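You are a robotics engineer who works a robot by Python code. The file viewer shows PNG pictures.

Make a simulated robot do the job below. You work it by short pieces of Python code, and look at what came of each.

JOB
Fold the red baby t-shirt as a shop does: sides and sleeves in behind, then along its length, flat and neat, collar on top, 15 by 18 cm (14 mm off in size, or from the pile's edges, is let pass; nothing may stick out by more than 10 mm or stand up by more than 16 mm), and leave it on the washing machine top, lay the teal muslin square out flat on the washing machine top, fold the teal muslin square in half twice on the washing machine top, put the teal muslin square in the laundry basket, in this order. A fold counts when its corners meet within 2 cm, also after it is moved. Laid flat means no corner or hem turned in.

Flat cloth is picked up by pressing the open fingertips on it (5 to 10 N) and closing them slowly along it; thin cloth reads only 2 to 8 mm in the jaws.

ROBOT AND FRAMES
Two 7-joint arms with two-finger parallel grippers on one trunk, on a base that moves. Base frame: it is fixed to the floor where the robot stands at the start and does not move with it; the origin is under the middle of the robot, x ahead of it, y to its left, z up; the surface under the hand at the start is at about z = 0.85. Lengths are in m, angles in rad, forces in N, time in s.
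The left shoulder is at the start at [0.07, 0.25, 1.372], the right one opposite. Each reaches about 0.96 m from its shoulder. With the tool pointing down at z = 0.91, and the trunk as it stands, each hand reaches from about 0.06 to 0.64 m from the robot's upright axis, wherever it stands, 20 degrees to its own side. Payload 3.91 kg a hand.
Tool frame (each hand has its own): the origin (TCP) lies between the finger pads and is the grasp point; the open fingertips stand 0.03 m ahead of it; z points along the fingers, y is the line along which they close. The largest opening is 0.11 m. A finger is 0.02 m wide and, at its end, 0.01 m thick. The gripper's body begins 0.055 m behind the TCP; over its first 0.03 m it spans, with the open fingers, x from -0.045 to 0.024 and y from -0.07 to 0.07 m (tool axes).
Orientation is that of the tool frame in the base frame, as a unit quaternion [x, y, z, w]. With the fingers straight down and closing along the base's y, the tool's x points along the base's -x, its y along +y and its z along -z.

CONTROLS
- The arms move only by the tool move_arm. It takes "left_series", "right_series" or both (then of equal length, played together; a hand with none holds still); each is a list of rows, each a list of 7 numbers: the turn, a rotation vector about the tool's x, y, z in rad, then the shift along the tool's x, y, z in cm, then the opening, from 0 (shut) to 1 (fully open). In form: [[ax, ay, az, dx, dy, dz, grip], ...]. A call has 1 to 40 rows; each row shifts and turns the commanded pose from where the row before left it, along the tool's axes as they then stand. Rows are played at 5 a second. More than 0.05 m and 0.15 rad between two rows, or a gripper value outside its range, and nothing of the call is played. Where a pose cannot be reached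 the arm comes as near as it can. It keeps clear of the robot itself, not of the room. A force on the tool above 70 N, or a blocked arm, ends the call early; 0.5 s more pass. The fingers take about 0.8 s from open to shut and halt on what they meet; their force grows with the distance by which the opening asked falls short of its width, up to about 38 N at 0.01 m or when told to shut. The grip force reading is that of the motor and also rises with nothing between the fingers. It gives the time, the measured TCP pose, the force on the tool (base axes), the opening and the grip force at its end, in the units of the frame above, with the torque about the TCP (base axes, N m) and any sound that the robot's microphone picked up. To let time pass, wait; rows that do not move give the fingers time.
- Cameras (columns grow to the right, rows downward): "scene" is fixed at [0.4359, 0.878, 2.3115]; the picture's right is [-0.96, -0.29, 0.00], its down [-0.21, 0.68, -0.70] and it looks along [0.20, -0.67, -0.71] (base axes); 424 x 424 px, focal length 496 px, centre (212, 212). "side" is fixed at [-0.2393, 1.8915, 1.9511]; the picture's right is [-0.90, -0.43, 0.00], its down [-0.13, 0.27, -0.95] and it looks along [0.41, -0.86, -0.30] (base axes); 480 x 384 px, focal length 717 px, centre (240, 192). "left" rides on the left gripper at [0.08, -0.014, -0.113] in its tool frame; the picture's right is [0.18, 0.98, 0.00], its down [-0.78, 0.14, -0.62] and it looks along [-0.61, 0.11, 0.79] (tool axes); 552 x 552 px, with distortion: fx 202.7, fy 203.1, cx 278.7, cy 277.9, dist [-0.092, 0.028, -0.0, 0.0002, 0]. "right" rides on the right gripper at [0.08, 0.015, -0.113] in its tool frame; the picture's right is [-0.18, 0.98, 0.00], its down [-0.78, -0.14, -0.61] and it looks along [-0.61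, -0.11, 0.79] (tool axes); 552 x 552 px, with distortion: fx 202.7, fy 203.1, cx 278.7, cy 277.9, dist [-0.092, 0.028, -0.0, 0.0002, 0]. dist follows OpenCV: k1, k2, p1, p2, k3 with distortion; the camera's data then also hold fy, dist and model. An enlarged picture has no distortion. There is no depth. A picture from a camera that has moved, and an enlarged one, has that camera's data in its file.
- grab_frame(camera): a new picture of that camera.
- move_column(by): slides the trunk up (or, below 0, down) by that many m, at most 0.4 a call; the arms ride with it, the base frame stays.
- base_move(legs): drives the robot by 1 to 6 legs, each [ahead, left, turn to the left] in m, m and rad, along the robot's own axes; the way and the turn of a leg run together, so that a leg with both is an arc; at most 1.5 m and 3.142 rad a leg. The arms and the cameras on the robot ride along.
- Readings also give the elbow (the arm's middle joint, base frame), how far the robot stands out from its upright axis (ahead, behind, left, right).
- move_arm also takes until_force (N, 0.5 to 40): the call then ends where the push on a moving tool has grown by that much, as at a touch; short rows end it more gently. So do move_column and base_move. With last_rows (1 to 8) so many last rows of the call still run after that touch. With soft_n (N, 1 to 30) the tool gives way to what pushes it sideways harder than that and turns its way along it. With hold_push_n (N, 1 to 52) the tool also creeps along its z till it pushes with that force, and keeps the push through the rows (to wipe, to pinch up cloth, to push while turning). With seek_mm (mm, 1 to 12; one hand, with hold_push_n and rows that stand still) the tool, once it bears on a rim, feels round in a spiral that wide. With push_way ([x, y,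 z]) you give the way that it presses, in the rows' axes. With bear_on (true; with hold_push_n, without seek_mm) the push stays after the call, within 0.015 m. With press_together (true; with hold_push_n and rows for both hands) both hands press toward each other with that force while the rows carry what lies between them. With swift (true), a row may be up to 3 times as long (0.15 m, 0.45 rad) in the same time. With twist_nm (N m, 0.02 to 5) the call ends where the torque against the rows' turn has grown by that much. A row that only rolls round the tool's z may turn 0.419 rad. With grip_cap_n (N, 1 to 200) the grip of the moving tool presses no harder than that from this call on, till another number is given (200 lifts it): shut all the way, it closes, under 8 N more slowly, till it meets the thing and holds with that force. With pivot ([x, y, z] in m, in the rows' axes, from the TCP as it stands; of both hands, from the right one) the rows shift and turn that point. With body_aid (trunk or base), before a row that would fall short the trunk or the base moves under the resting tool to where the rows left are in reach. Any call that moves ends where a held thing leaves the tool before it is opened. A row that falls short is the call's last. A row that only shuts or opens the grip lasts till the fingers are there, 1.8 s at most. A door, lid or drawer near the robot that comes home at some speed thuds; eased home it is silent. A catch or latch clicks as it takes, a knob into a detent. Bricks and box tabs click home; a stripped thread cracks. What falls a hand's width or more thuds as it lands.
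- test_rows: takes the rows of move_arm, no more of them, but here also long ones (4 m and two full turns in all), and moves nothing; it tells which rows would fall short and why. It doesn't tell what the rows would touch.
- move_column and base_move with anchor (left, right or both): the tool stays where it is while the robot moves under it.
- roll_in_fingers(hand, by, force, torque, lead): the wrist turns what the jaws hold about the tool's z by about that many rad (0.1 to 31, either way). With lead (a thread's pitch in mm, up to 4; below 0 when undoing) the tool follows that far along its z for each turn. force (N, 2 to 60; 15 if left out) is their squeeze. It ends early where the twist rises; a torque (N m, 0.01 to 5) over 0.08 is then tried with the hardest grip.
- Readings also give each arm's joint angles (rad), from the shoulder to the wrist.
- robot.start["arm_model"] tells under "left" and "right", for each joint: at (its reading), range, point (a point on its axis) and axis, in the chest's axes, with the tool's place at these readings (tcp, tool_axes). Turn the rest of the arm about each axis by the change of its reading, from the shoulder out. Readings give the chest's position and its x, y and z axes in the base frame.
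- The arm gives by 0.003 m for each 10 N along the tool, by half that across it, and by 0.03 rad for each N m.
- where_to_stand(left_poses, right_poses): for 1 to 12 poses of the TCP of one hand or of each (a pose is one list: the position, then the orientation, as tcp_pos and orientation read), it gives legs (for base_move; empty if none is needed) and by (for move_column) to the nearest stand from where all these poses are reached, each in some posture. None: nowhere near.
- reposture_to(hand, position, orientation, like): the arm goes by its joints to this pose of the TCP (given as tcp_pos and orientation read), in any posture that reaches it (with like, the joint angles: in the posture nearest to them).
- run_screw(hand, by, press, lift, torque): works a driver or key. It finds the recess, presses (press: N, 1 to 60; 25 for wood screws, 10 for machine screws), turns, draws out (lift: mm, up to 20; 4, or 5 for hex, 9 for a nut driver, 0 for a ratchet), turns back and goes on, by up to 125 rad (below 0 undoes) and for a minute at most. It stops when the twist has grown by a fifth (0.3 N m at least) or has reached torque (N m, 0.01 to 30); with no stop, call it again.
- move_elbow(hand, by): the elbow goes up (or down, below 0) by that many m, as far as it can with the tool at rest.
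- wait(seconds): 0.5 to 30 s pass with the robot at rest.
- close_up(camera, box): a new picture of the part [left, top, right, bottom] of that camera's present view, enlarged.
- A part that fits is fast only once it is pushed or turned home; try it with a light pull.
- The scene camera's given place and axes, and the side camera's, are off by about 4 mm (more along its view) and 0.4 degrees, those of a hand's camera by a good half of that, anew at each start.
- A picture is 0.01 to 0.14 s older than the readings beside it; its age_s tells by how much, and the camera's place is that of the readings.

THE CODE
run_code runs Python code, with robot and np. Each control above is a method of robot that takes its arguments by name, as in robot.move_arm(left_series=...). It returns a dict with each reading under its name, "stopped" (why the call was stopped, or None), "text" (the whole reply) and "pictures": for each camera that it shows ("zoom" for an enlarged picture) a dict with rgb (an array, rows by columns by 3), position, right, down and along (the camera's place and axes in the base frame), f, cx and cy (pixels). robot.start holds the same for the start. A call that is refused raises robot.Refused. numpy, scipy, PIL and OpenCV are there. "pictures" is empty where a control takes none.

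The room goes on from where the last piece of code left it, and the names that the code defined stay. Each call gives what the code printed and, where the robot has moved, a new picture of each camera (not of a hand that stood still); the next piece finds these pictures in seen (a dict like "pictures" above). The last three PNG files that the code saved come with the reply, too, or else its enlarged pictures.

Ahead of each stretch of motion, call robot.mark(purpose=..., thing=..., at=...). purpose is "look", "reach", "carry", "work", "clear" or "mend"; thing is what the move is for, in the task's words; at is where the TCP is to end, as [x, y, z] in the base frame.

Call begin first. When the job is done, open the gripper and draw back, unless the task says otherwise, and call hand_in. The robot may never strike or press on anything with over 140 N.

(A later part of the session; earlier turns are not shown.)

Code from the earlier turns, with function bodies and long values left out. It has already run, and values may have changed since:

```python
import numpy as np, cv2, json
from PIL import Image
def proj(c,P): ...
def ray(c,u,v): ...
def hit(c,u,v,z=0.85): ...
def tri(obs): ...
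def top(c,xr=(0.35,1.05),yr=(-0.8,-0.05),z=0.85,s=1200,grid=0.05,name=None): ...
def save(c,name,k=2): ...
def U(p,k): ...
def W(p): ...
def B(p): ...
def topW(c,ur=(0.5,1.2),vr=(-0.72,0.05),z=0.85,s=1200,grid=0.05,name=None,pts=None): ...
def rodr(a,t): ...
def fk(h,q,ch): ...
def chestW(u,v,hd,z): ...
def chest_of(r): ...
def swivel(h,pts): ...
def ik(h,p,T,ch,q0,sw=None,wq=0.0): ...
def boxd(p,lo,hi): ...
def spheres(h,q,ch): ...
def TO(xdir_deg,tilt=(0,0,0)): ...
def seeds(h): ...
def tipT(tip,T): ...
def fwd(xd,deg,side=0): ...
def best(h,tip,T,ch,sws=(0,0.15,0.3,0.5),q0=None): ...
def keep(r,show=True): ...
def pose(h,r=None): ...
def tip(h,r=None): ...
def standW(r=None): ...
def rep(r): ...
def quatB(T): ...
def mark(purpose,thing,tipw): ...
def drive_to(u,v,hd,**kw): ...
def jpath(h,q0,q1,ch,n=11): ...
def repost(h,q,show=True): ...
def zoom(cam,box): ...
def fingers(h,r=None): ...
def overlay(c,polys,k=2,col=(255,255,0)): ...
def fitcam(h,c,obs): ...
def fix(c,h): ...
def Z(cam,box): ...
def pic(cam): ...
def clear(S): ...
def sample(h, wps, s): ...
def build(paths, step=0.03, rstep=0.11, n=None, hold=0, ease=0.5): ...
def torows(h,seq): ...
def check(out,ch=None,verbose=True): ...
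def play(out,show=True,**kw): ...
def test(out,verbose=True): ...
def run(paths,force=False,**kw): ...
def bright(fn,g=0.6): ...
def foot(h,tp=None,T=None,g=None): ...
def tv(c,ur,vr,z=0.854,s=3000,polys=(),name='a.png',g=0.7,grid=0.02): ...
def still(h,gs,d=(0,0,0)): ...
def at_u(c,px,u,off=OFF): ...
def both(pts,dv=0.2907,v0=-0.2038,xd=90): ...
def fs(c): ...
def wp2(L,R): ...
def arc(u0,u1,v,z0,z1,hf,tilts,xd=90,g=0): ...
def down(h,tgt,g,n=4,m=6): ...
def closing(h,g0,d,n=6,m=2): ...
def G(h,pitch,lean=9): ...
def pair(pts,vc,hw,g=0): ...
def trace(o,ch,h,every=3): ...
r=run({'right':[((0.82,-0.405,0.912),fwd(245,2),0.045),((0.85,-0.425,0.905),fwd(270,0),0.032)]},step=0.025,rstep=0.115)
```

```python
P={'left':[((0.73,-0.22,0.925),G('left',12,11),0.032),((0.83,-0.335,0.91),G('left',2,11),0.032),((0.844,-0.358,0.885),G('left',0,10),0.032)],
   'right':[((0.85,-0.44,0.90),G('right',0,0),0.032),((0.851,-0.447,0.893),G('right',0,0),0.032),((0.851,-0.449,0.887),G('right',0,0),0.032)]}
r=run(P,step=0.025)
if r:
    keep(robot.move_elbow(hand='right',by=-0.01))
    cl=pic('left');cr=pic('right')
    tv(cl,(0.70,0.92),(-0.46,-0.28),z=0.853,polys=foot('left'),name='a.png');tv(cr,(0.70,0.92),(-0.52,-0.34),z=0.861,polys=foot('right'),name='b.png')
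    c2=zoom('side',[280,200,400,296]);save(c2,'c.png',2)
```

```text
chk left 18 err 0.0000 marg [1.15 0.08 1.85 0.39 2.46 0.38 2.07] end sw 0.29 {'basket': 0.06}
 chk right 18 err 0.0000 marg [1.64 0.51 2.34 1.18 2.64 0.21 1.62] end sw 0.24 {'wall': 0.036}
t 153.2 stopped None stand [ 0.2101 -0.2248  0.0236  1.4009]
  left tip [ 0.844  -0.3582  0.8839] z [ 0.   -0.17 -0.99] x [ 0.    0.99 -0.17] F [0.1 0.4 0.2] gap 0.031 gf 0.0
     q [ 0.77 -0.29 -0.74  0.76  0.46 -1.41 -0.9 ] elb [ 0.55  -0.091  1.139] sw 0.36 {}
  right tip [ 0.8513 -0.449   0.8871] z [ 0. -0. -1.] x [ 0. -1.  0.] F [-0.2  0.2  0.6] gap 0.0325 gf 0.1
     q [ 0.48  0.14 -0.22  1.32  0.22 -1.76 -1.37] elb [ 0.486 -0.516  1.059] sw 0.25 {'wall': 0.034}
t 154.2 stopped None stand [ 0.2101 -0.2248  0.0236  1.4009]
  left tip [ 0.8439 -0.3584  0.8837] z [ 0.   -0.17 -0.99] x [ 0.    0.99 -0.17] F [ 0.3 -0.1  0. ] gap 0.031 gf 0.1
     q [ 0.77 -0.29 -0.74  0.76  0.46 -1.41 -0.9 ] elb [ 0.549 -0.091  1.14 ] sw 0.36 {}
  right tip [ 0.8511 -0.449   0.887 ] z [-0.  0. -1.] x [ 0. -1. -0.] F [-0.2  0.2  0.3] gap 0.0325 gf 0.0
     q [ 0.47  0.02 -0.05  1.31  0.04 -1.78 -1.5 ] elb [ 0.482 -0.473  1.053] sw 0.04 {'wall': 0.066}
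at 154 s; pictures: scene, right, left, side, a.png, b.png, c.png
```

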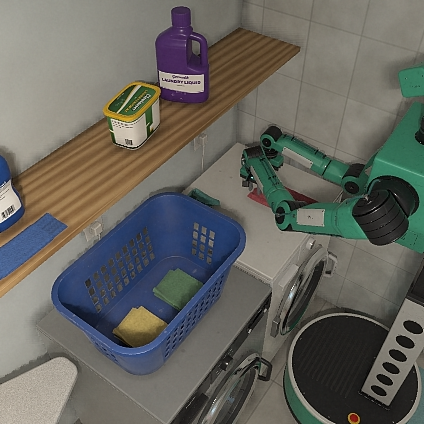

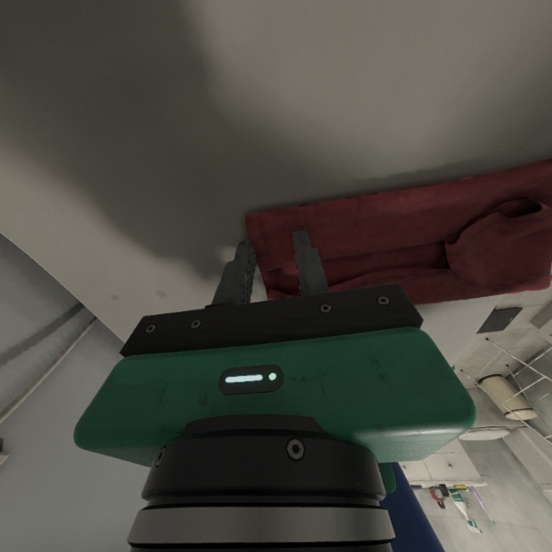

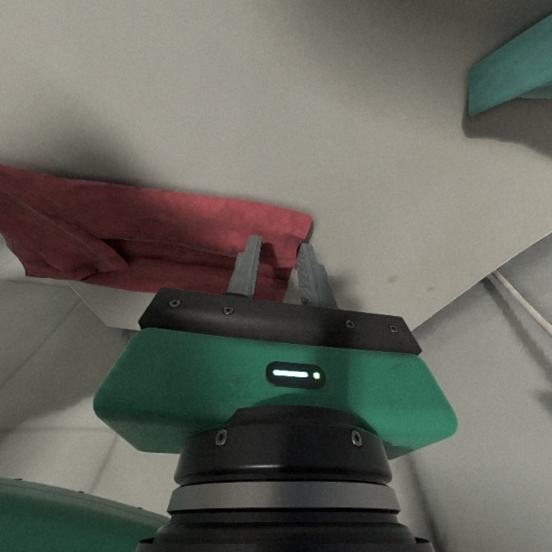

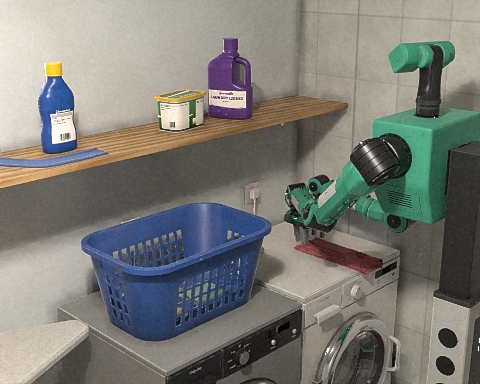

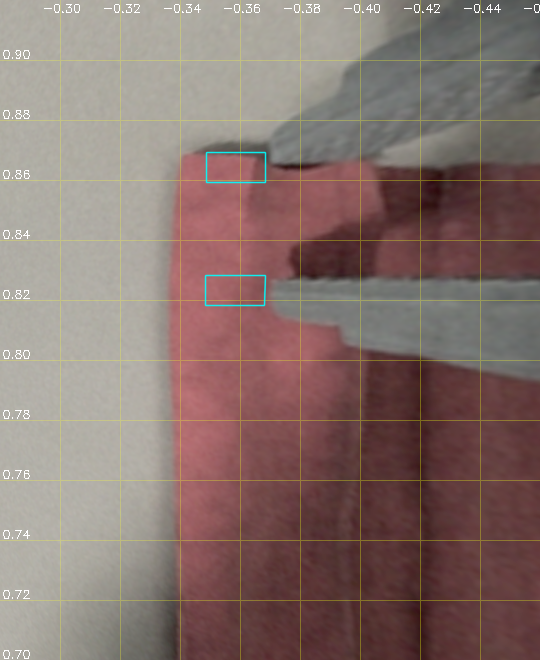

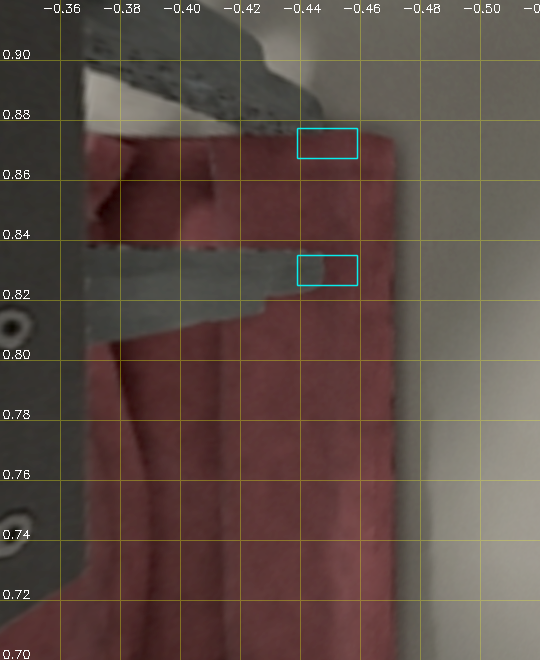

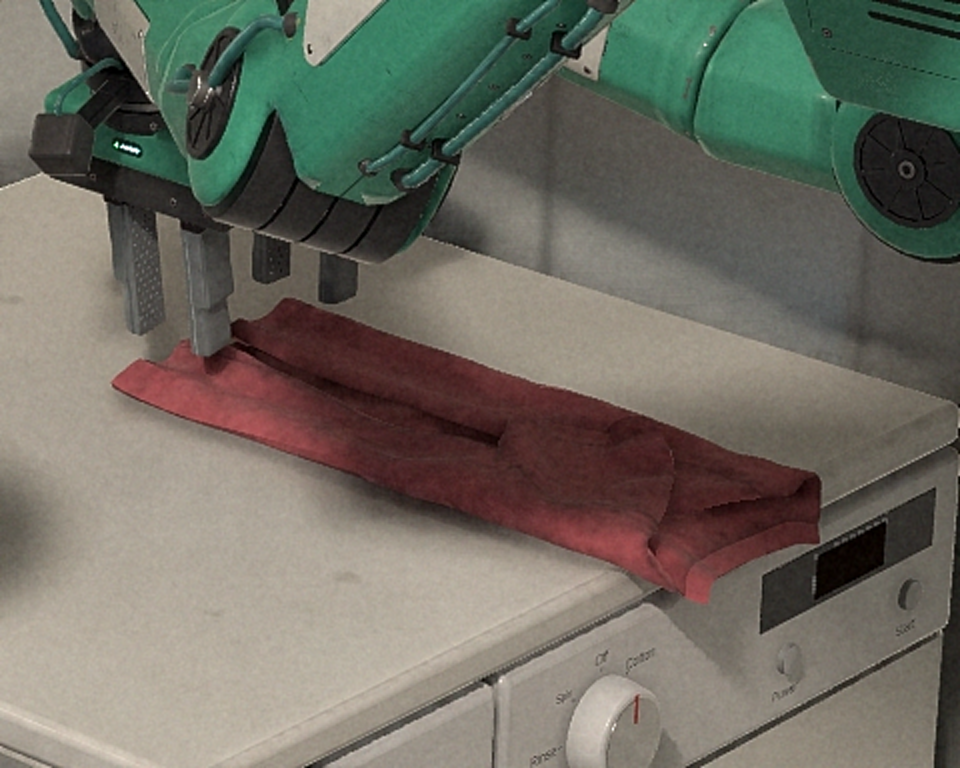

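```python
run({'left':[((0.8435,-0.358,0.864),None,0.032)],'right':[((0.851,-0.449,0.866),None,0.032)]},step=0.012,show=False)
play({'left':still('left',[0.032]*7),'right':still('right',[0.032]*7)},hold_push_n=6)
def closing(h,g0,d,n=6,m=3,lag=1):
    p,T=pose(h);out=[]
    for i in range(n+m):
        a=min(1,(i+1)/n);b=np.clip((i+1-lag)/n,0,1)+1e-3*i
        out.append((p+np.array(d)*b,T,0 if a>=1 else g0*(1-a)+0.004*a))
    return out
play({'left':closing('left',0.032,(-0.012,0,0)),'right':closing('right',0.032,(-0.012,0,0))},hold_push_n=6)
cl=Z('left',[200,170,360,330]);cr=Z('right',[200,170,360,330])
Image.fromarray(np.hstack([cl['rgb'],cr['rgb']])).save('b.png');bright('b.png',0.6)
c2=zoom('side',[280,200,400,296]);save(c2,'c.png',2)
```

```text
chk left 3 err 0.0000 marg [1.93 0.09 1.83 0.63 2.4  0.62 2.07] end sw 0.36 {}
 chk right 3 err 0.0000 marg [1.62 0.42 2.52 1.22 2.82 0.25 1.5 ] end sw 0.04 {'wall': 0.065}
t 156.8 stopped None stand [ 0.2101 -0.2248  0.0236  1.4013]
  left tip [ 0.8441 -0.3594  0.8549] z [ 0.   -0.17 -0.99] x [ 0.    0.99 -0.17] F [0.3 0.4 5.9] gap 0.031 gf 0.1
     q [ 0.79 -0.31 -0.77  0.64  0.49 -1.31 -0.92] elb [ 0.554 -0.099  1.147] sw 0.39 {'top': 0.077}
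  right tip [ 0.8517 -0.4486  0.8598] z [ 0.  0. -1.] x [ 0. -1. -0.] F [0.5 0.4 5. ] gap 0.0325 gf 0.1
     q [ 0.46  0.02 -0.06  1.25  0.04 -1.7  -1.5 ] elb [ 0.479 -0.474  1.052] sw 0.05 {'wall': 0.067}
t 159.0 stopped None stand [ 0.2101 -0.2248  0.0236  1.4012]
  left tip [ 0.8326 -0.3599  0.8553] z [ 0.01 -0.17 -0.99] x [ 0.    0.99 -0.17] F [ 0.8 -0.2  5.5] gap 0.0041 gf 37.9
     q [ 0.75 -0.28 -0.78  0.73  0.47 -1.35 -0.9 ] elb [ 0.544 -0.091  1.133] sw 0.38 {'top': 0.077}
  right tip [ 0.8407 -0.4482  0.8599] z [ 0.  0. -1.] x [ 0. -1. -0.] F [1.  0.  6.6] gap 0.0049 gf 38.1
     q [ 0.43  0.02 -0.06  1.3   0.05 -1.72 -1.5 ] elb [ 0.468 -0.474  1.046] sw 0.05 {'wall': 0.067}
at 159 s; pictures: scene, right, left, side, b.png, c.png
```

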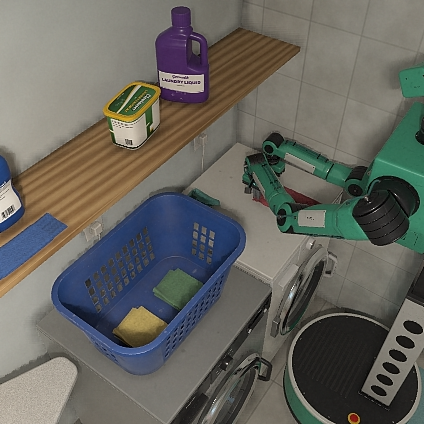

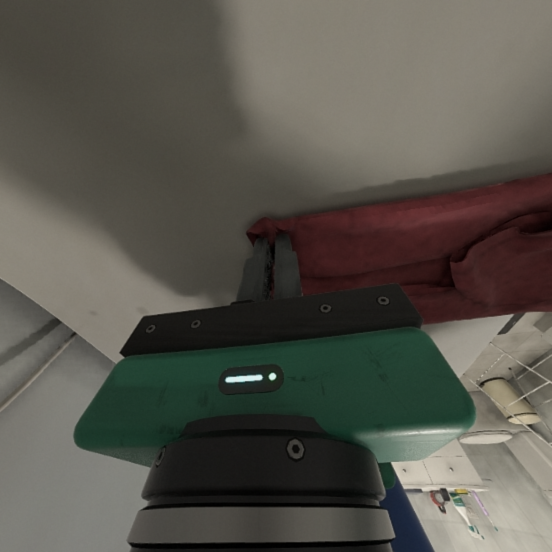

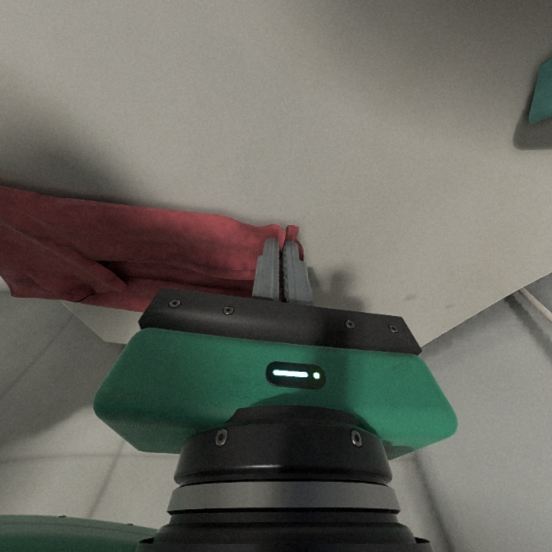

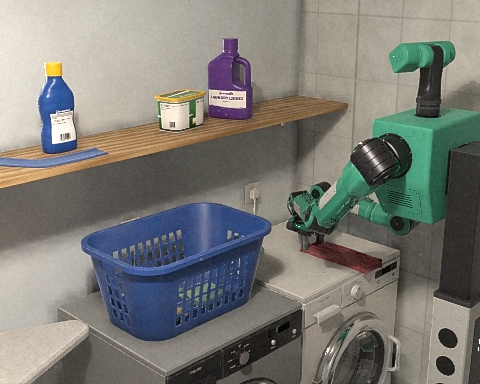

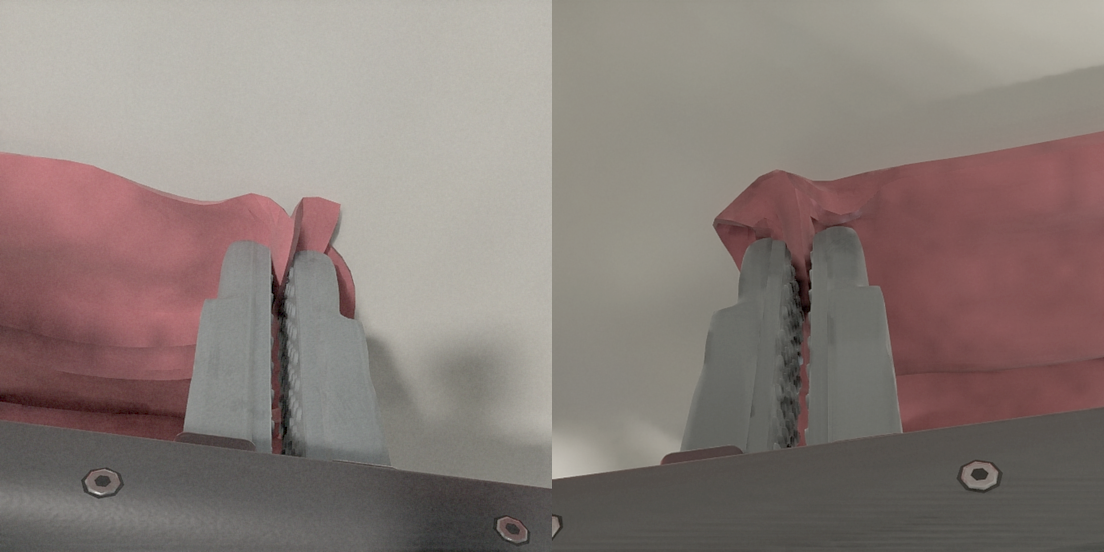

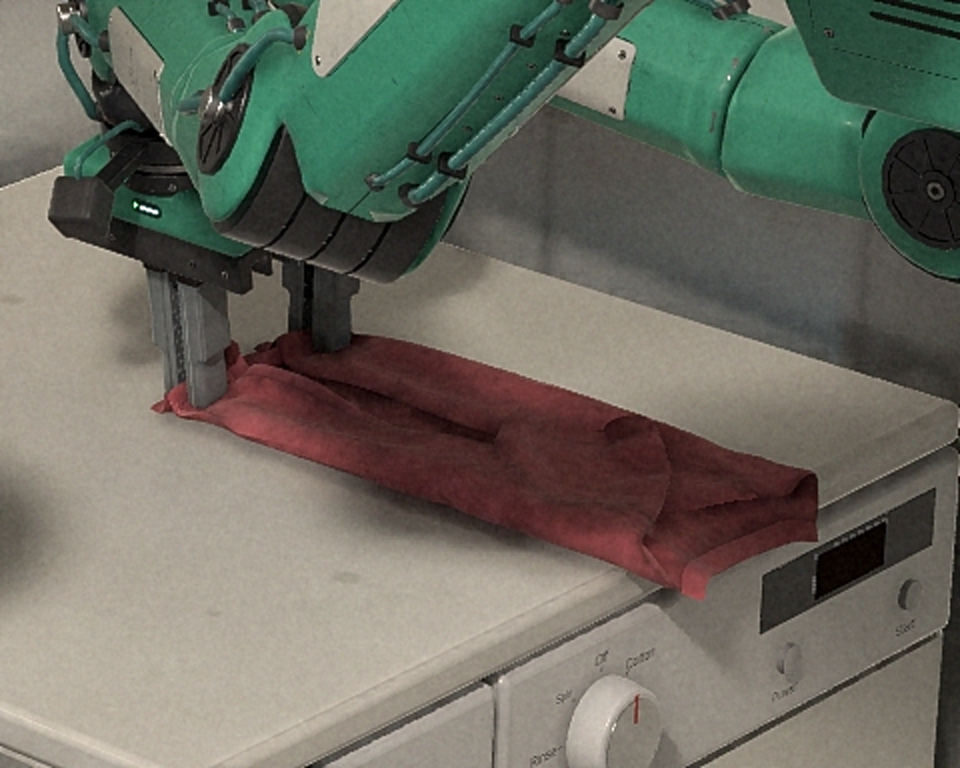

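```python
mark('work','red baby t-shirt',(0.571,-0.448,0.877))
DL=tip('left')-tip('right');print(DL)
LEAN={'left':10,'right':0}
def duo(pts,v,g=0,DL_=None):
    d=DL if DL_ is None else DL_
    return {'right':[((u,v,z),G('right',p,0),g) for u,z,p in pts],'left':[(np.array((u,v,z))+d,G('left',p,LEAN['left']),g) for u,z,p in pts]}
P=duo([(0.826,0.895,5),(0.785,0.945,16),(0.735,0.982,28),(0.70,0.99,36),(0.655,0.968,46),(0.615,0.928,55),(0.588,0.897,60)],-0.448)
r=run(P,step=0.02)
if r:
    cl=pic('left');cr=pic('right');save(cl,'a.png',1.6);save(cr,'b.png',1.6);bright('a.png',0.7);bright('b.png',0.7)
    c2=zoom('side',[300,200,420,296]);save(c2,'c.png',2)
```

```text
[-0.008   0.0884 -0.0046]
 chk right 21 err 0.0000 marg [0.43 0.4  2.47 0.21 2.64 0.25 1.5 ] end sw -0.14 {'wall': 0.052}
 chk left 21 err 0.0000 marg [1.37 0.13 1.06 0.69 2.05 0.46 2.13] end sw 0.32 {}
t 163.8 stopped None stand [ 0.2101 -0.2248  0.0236  1.4011]
  left tip [ 0.579  -0.3601  0.8919] z [ 0.85 -0.17 -0.5 ] x [ 0.15  0.99 -0.09] F [-0.3  0.1  0.7] gap 0.0035 gf 38.2
     q [ 0.21  0.09 -1.51  1.68 -0.81 -1.34 -0.07] elb [0.356 0.047 1.01 ] sw 0.32 {}
  right tip [ 0.5861 -0.4476  0.8949] z [ 0.87 -0.   -0.5 ] x [-0. -1.  0.] F [ 0.3 -2.3 -0.1] gap 0.0043 gf 37.9
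     q [-0.72  0.   -0.07  2.12 -0.26 -0.36 -1.32] elb [ 0.035 -0.478  1.088] sw -0.14 {'wall': 0.068, 'top': 0.078}
at 165 s; pictures: scene, right, left, side, a.png, b.png, c.png
```

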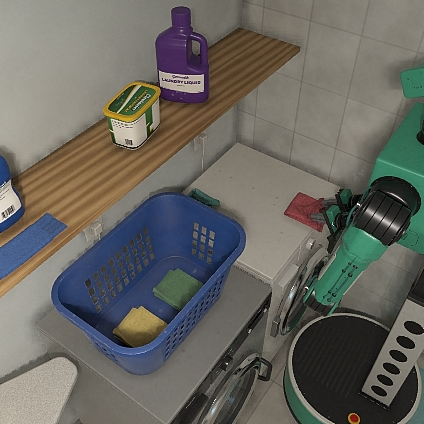

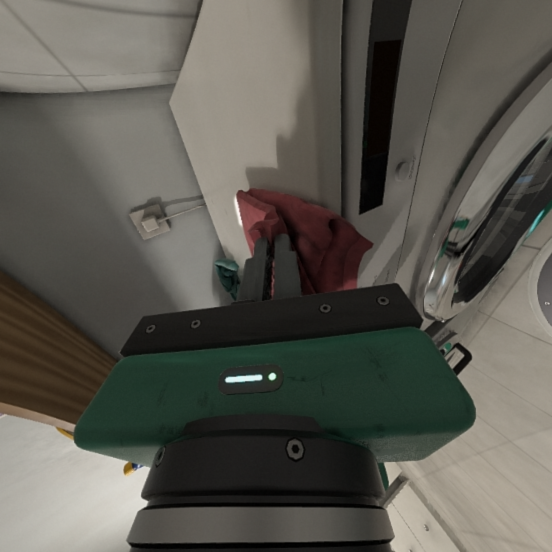

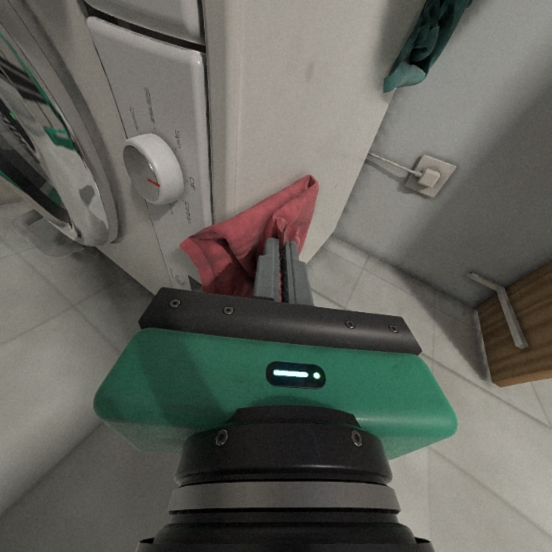

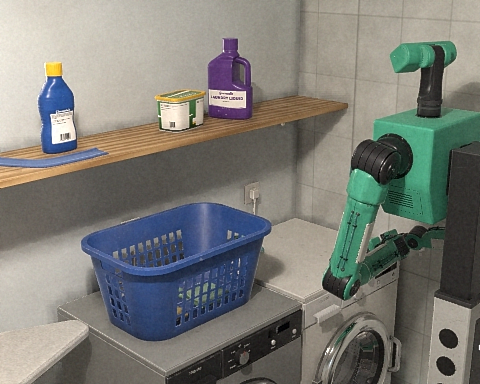

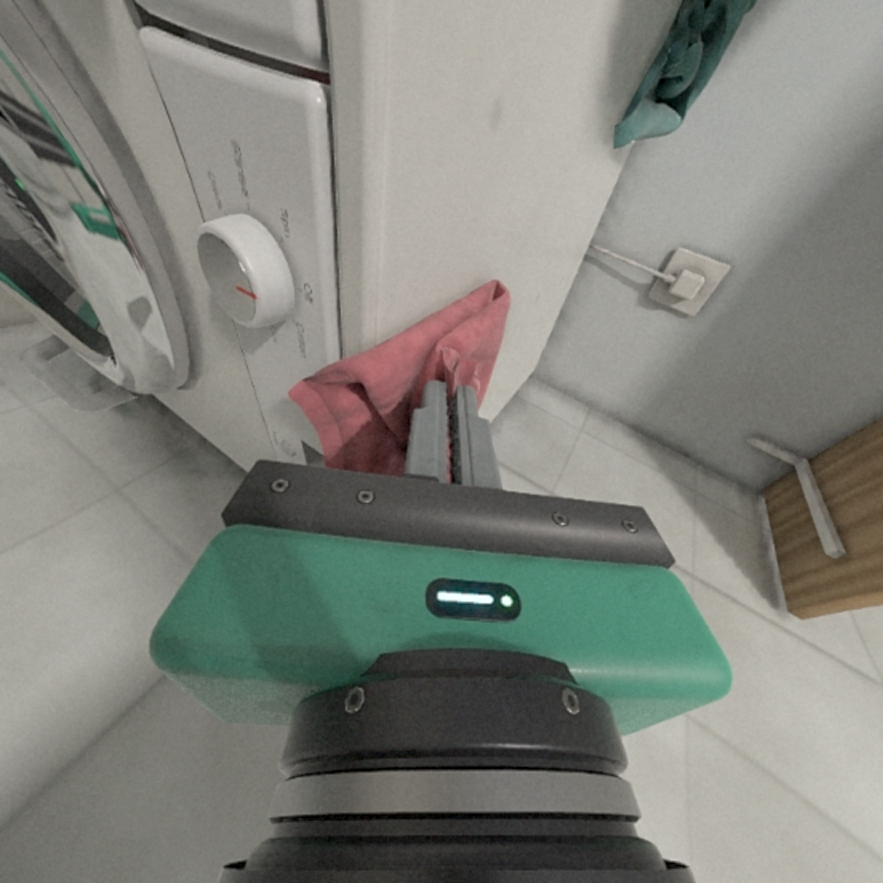

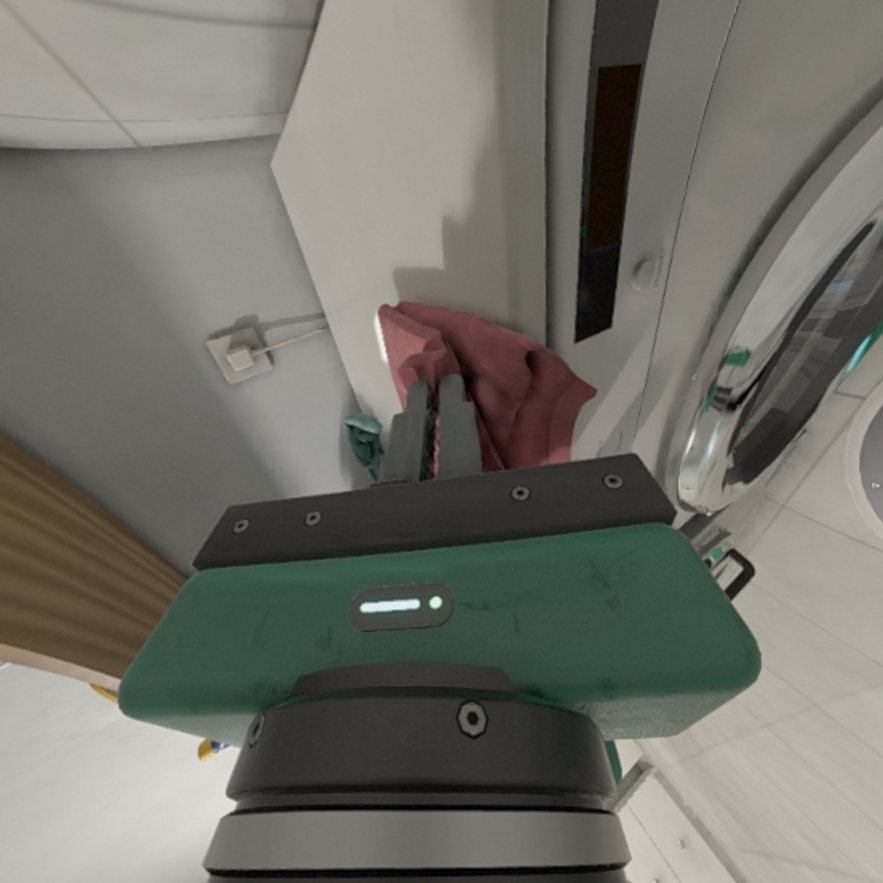

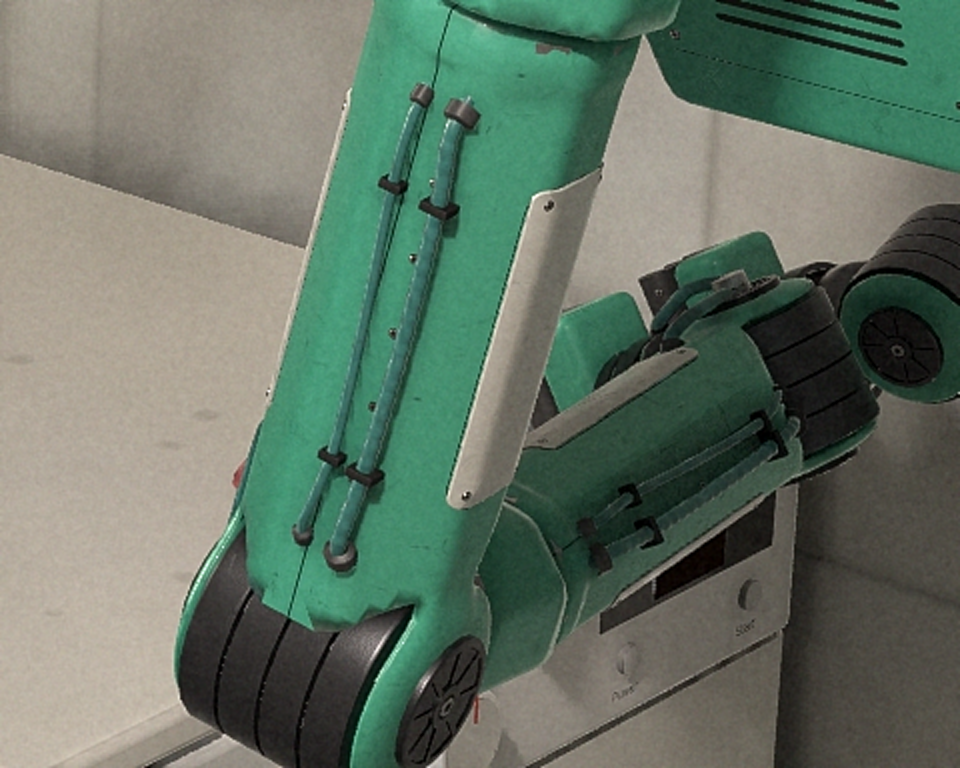

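```python
c2=zoom('scene',[275,175,346,246]);save(c2,'a.png',2);tv(fs(c2),(0.5,0.76),(-0.54,-0.28),z=0.862,s=3000,name='b.png')
cl=Z('left',[160,160,340,340]);cr=Z('right',[215,160,395,340])
Image.fromarray(cv2.resize(np.hstack([cl['rgb'],cr['rgb']]),None,fx=1.4,fy=1.4)).save('c.png');bright('c.png',0.7)
```

```text
at 165 s; pictures: a.png, b.png, c.png
```

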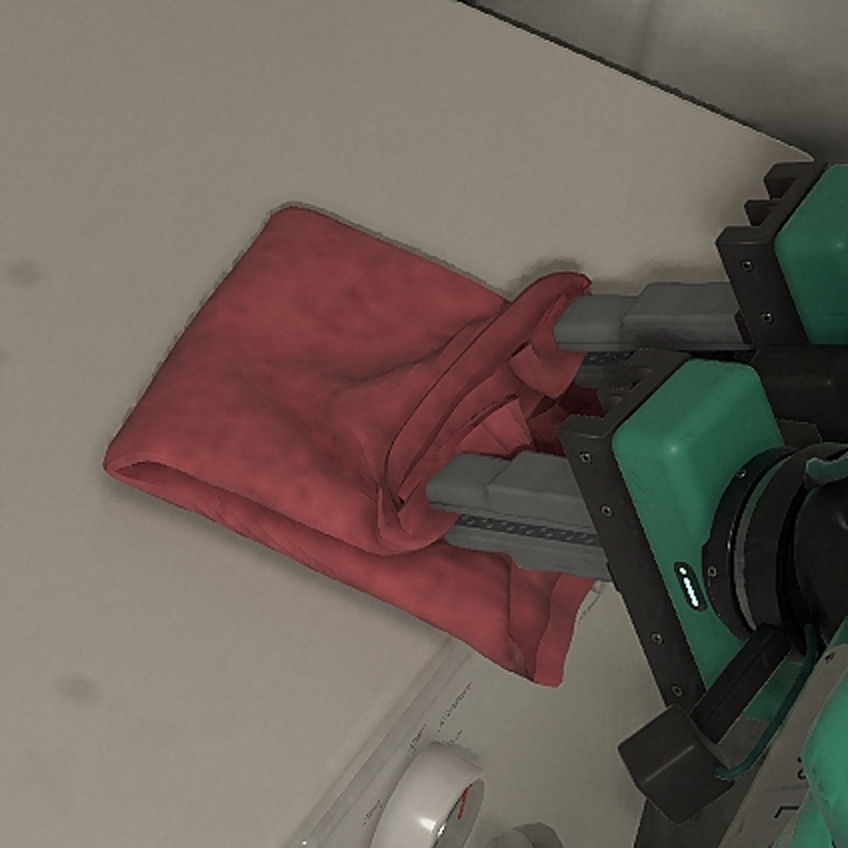

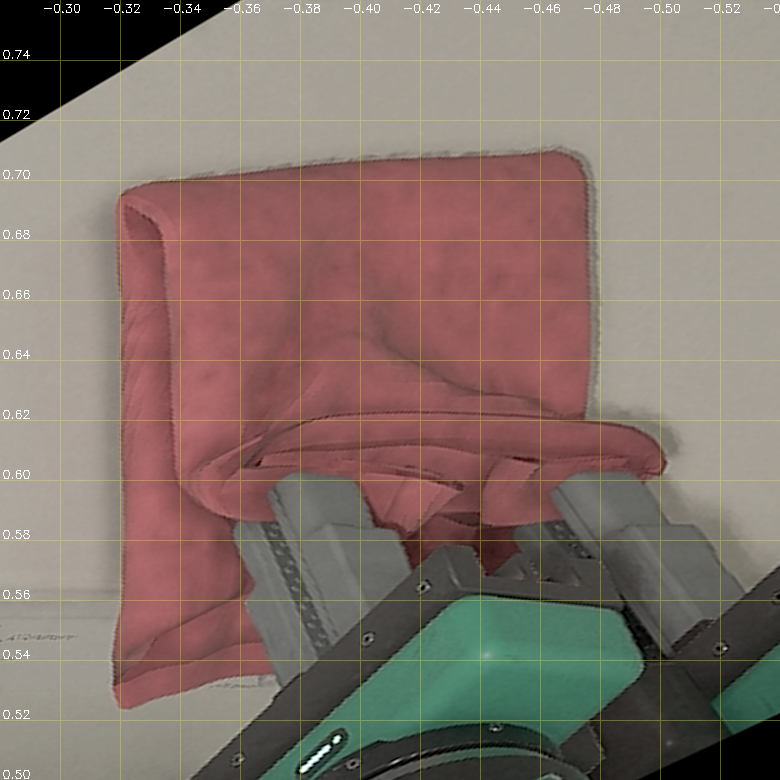

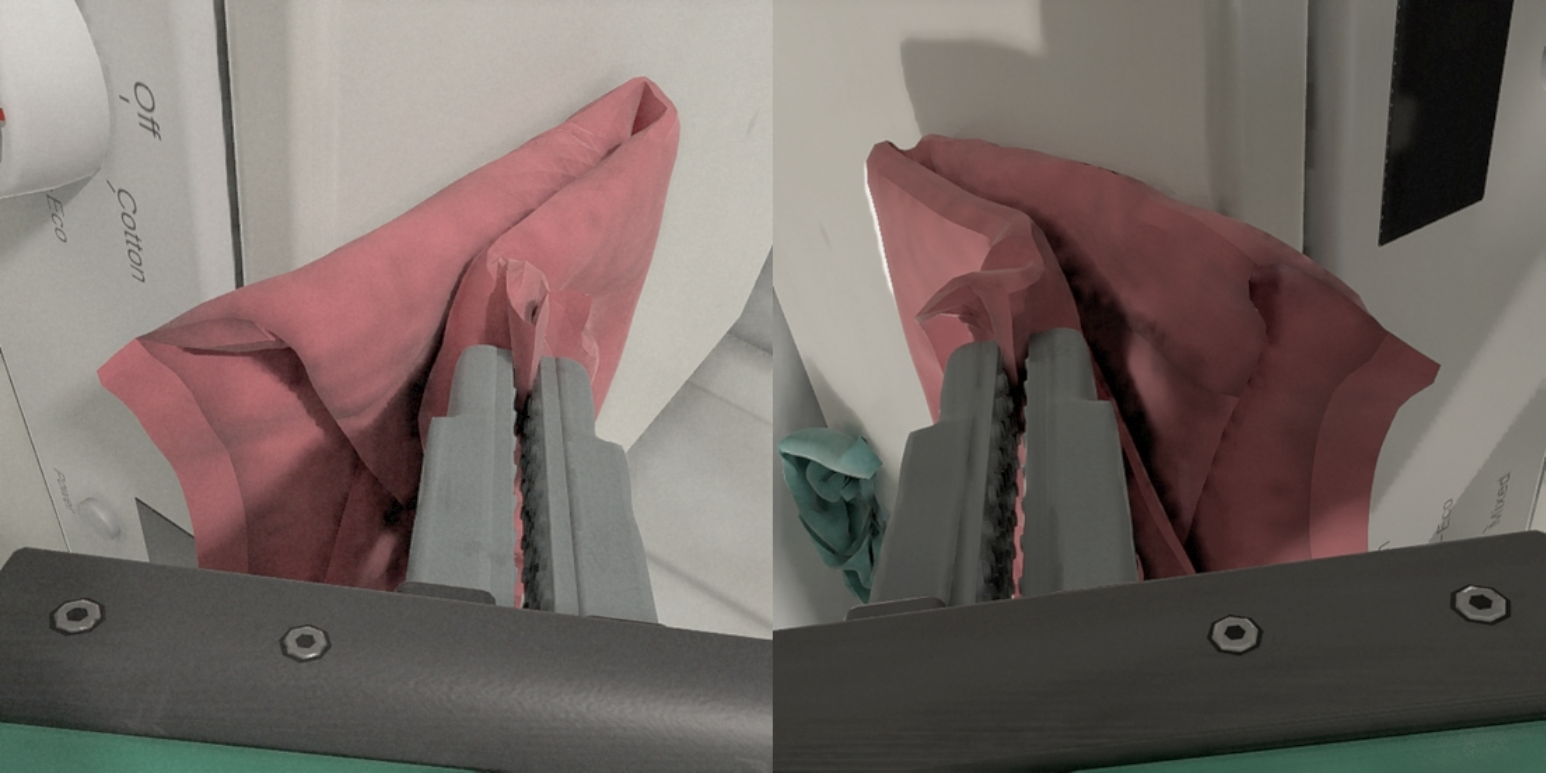

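```python
r=run(duo([(0.577,0.884,62),(0.570,0.877,63)],-0.448),step=0.008,show=False)
mark('clear','red baby t-shirt',(0.50,-0.448,0.90))
P=duo([(0.574,0.887,63),(0.555,0.893,63),(0.505,0.895,63)],-0.448)
for h in P: P[h]=[(a,b,g) for (a,b,_),g in zip(P[h],(0.034,0.05,0.056))]
r=run(P,step=0.008)
def look3(sb=[275,175,346,246],ur=(0.48,0.76),vr=(-0.54,-0.28),z=0.866):
    c2=zoom('scene',sb);save(c2,'a.png',2);tv(fs(c2),ur,vr,z=z,s=3000,name='b.png')
    cl=Z('left',[160,140,360,340]);cr=Z('right',[195,140,395,340])
    Image.fromarray(cv2.resize(np.hstack([cl['rgb'],cr['rgb']]),None,fx=1.4,fy=1.4)).save('c.png');bright('c.png',0.7)
    return c2,cl,cr
c2,cl,cr=look3()
```

```text
chk right 4 err 0.0000 marg [0.4  0.38 2.5  0.41 2.58 1.67 1.68] end sw -0.21 {'wall': 0.067}
 chk left 4 err 0.0000 marg [1.34 0.49 1.01 0.85 1.95 0.67 2.95] end sw 0.30 {}
 chk right 13 err 0.0000 marg [0.22 0.35 2.52 0.38 2.56 1.77 1.68] end sw -0.69 {'wall': 0.067}
 chk left 13 err 0.0000 marg [1.26 0.49 0.95 0.83 1.86 0.59 2.99] end sw 0.16 {}
t 170.7 stopped None stand [ 0.2101 -0.2248  0.0236  1.4014]
  left tip [ 0.4976 -0.3592  0.8899] z [ 0.88 -0.18 -0.45] x [ 0.16  0.98 -0.08] F [0.1 0.1 0.6] gap 0.0539 gf 0.2
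     q [ 0.1   0.1  -1.62  1.69 -1.   -1.42 -0.  ] elb [0.31  0.051 1.004] sw 0.15 {}
  right tip [ 0.5057 -0.4473  0.8946] z [ 0.89  0.   -0.46] x [-0. -1. -0.] F [-0.1 -1.8 -0.1] gap 0.0542 gf 0.0
     q [-0.94 -0.05 -0.04  2.13 -0.32 -0.1  -1.3 ] elb [-0.027 -0.459  1.15 ] sw -0.72 {'wall': 0.068}
at 171 s; pictures: scene, right, left, side, a.png, b.png, c.png
```

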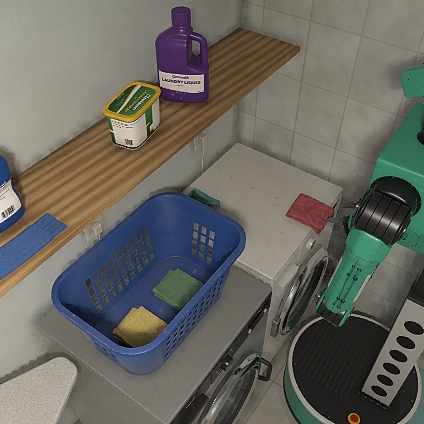

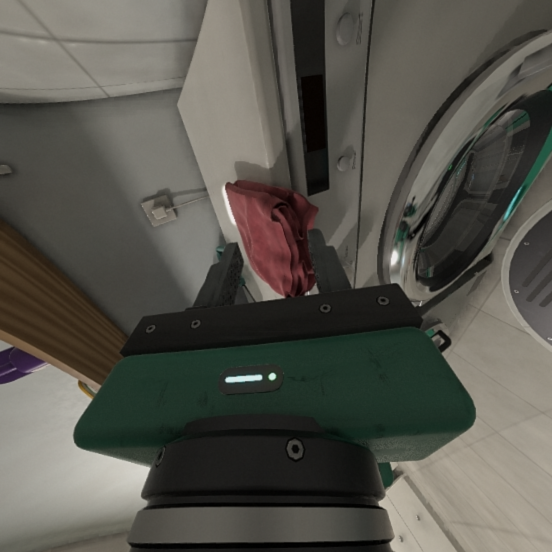

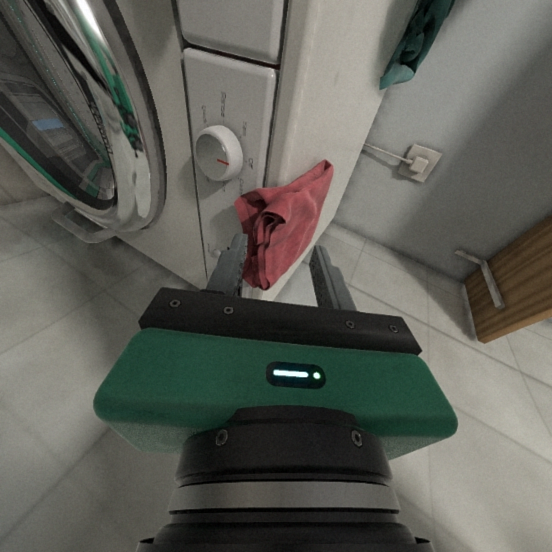

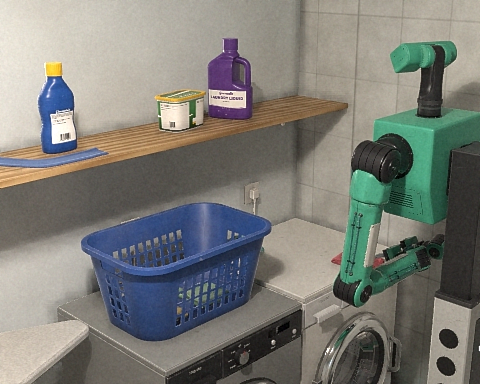

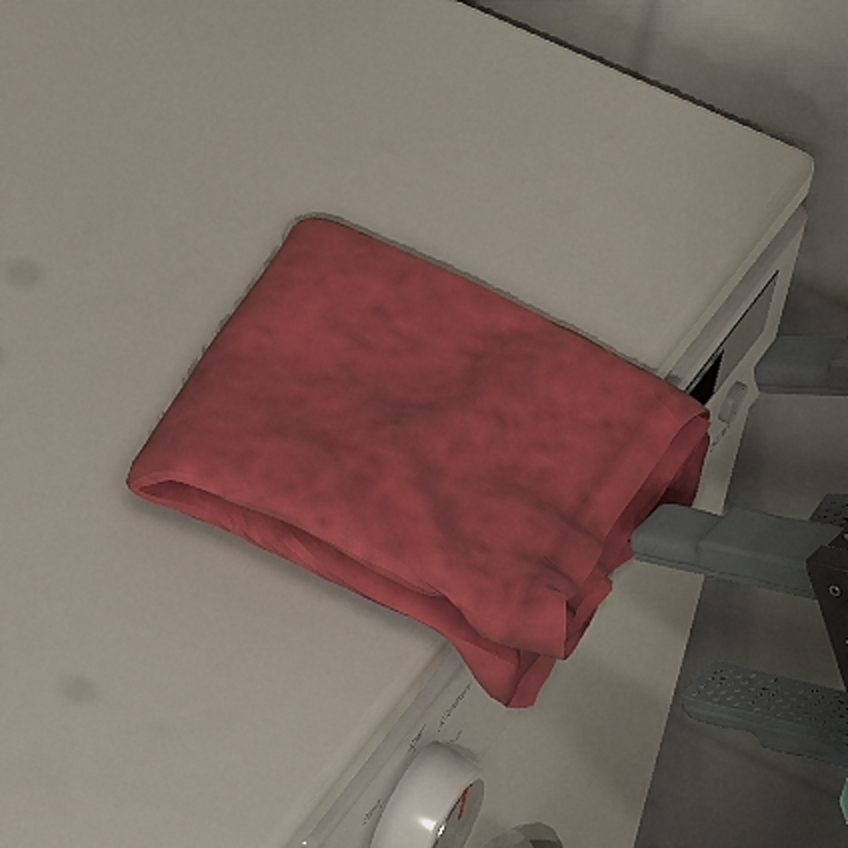

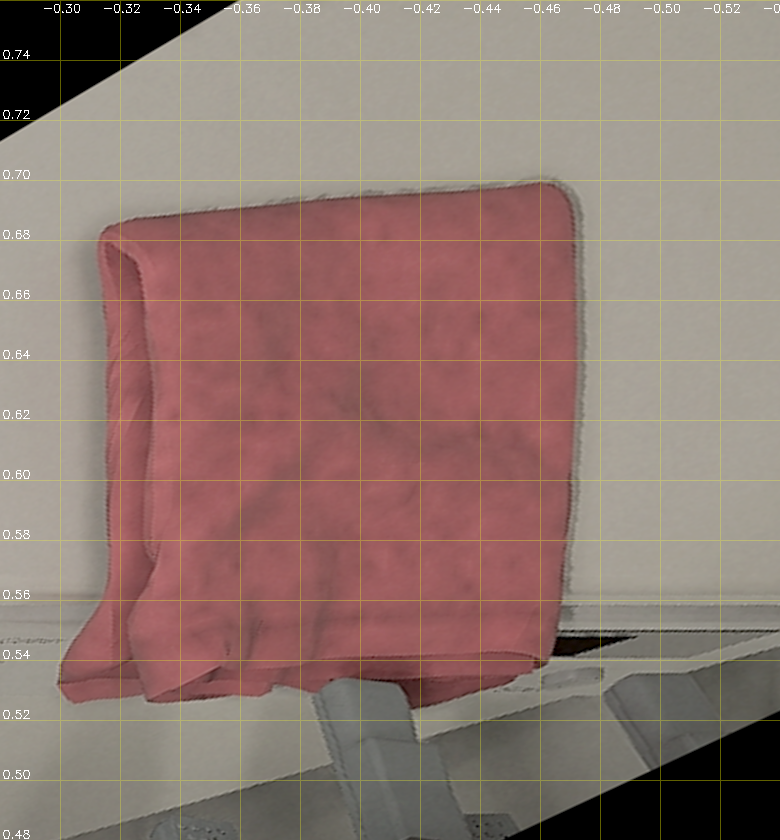

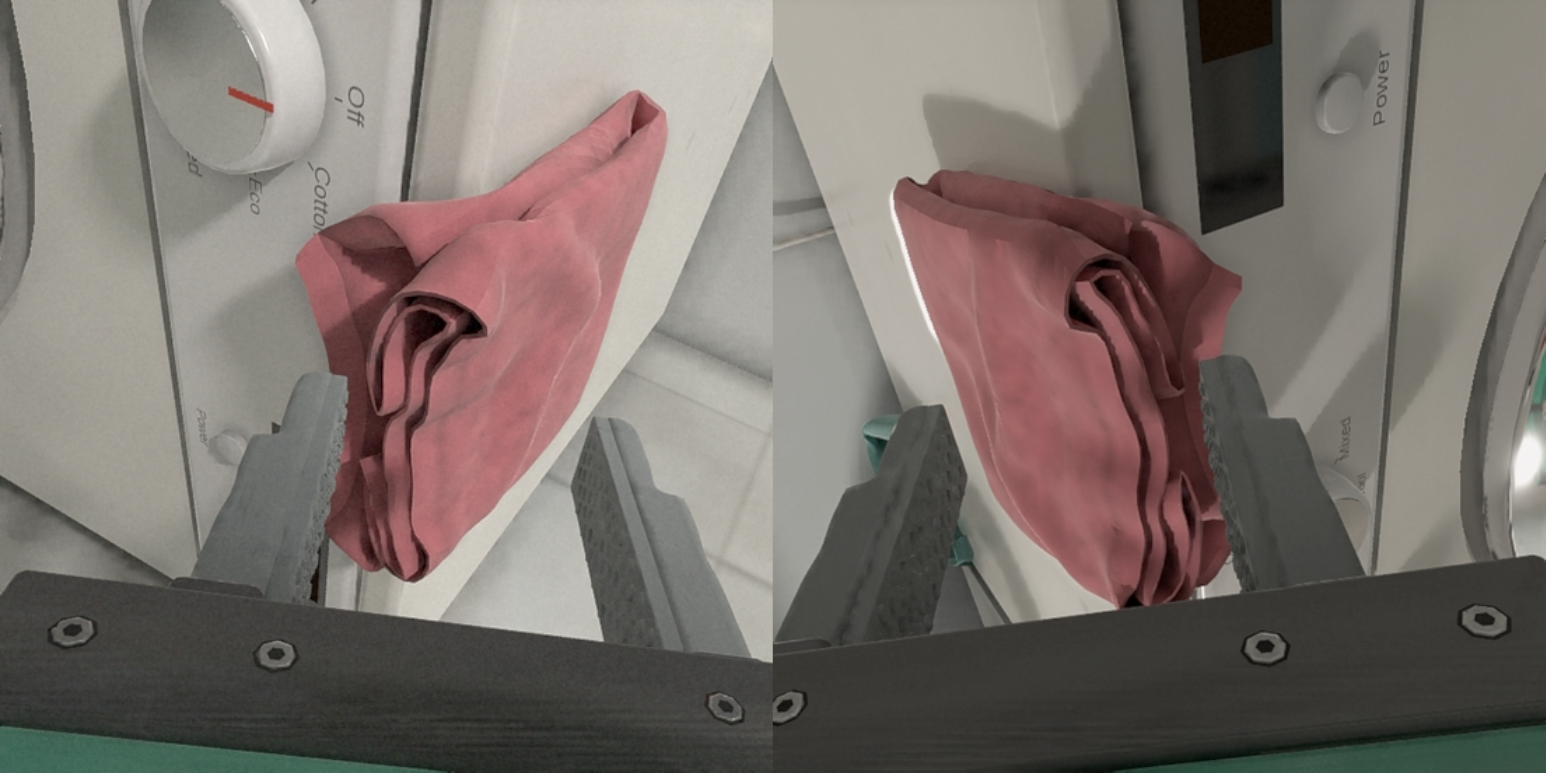

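```python
OFFL=np.array([-0.008,-0.011,-0.005])
def fl(c):
    c2=dict(c);c2['position']=c['position']-B(OFFL);return c2
S_,L_,R_=fs(c2),fl(cl),cr
def s_(x,y): return (S_,*U((x,y),2))
def l_(x,y): return (L_,*U((x,y),1.4))
def r_(x,y): return (R_,*U((x-773,y),1.4))
for n,o in dict(collarL=[s_(530,707),l_(296,257)],collarR=[s_(695,505),r_(1242,277)],hemLtop=[s_(566,600),l_(484,330)],hemL=[s_(565,658),l_(395,295)],
    hemR=[s_(708,412),r_(1100,257)],hemRtop=[l_(428,570),r_(1070,325)],foldL=[s_(128,487),l_(640,92)],foldR=[s_(300,220),r_(900,180)],shL=[s_(520,652),l_(405,240)],shR=[r_(1130,222),s_(708,430)]).items():
    p,e=tri(o);print(n,W(p),np.round(e,4))
def at_z(o,z): return W(hit(*o,z=z))
print('front edge top',at_z(l_(485,100),0.853),at_z(r_(1050,60),0.856))
def at_v(o,v):
    d=W(ray(*o));p=W(o[0]['position']);return p+d*(v-p[1])/d[1]
```

```text
collarL [ 0.539  -0.3462  0.8214] [0.0021 0.0021]
collarR [ 0.5331 -0.4533  0.8309] [0.0006 0.0006]
hemLtop [ 0.5332 -0.3392  0.8823] [0.0008 0.0008]
hemL [ 0.5283 -0.3372  0.8594] [0.0012 0.0012]
hemR [ 0.5411 -0.4663  0.8646] [0.0029 0.0029]
hemRtop [ 0.5472 -0.4522  0.8767] [0.0003 0.0003]
foldL [ 0.6845 -0.3204  0.8628] [0.0026 0.0026]
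foldR [ 0.6996 -0.4664  0.872 ] [0.0059 0.0059]
shL [ 0.5433 -0.3333  0.8536] [0.001 0.001]
shR [ 0.5415 -0.471   0.8536] [0.0042 0.0042]
front edge top [ 0.5763 -0.3068  0.853 ] [ 0.5754 -0.5077  0.856 ]
at 171 s; pictures: none, as the robot has not moved
```

```python
mark('mend','red baby t-shirt',(0.564,-0.435,0.869))
def L_(p): return np.array(p)+OFFL
r=run({'left':[(L_((0.522,-0.338,0.872)),G('left',66,10),0.046)],'right':[((0.532,-0.437,0.872),G('right',66,0),0.046)]},step=0.01)
c2,cl,cr=look3()
```

```text
chk left 5 err 0.0000 marg [1.26 0.51 0.95 0.84 1.82 0.6  2.92] end sw 0.20 {}
 chk right 5 err 0.0000 marg [0.23 0.31 2.53 0.4  2.53 1.91 1.68] end sw -0.62 {'wall': 0.069}
t 172.1 stopped None stand [ 0.2101 -0.2248  0.0236  1.4007]
  left tip [ 0.5144 -0.3487  0.8663] z [ 0.9  -0.18 -0.4 ] x [ 0.16  0.98 -0.07] F [-0.3 -0.3  0.1] gap 0.0476 gf 0.1
     q [ 0.13  0.12 -1.63  1.61 -1.04 -1.38  0.09] elb [0.322 0.057 1.005] sw 0.21 {}
  right tip [ 0.5322 -0.4363  0.8723] z [ 0.92  0.   -0.4 ] x [-0. -1. -0.] F [-0.5 -2.6 -0.3] gap 0.0473 gf 0.0
     q [-0.85 -0.1  -0.03  2.02 -0.34 -0.01 -1.32] elb [-0.003 -0.439  1.123] sw -0.67 {'wall': 0.079}
at 172 s; pictures: scene, right, left, side, a.png, b.png, c.png
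```

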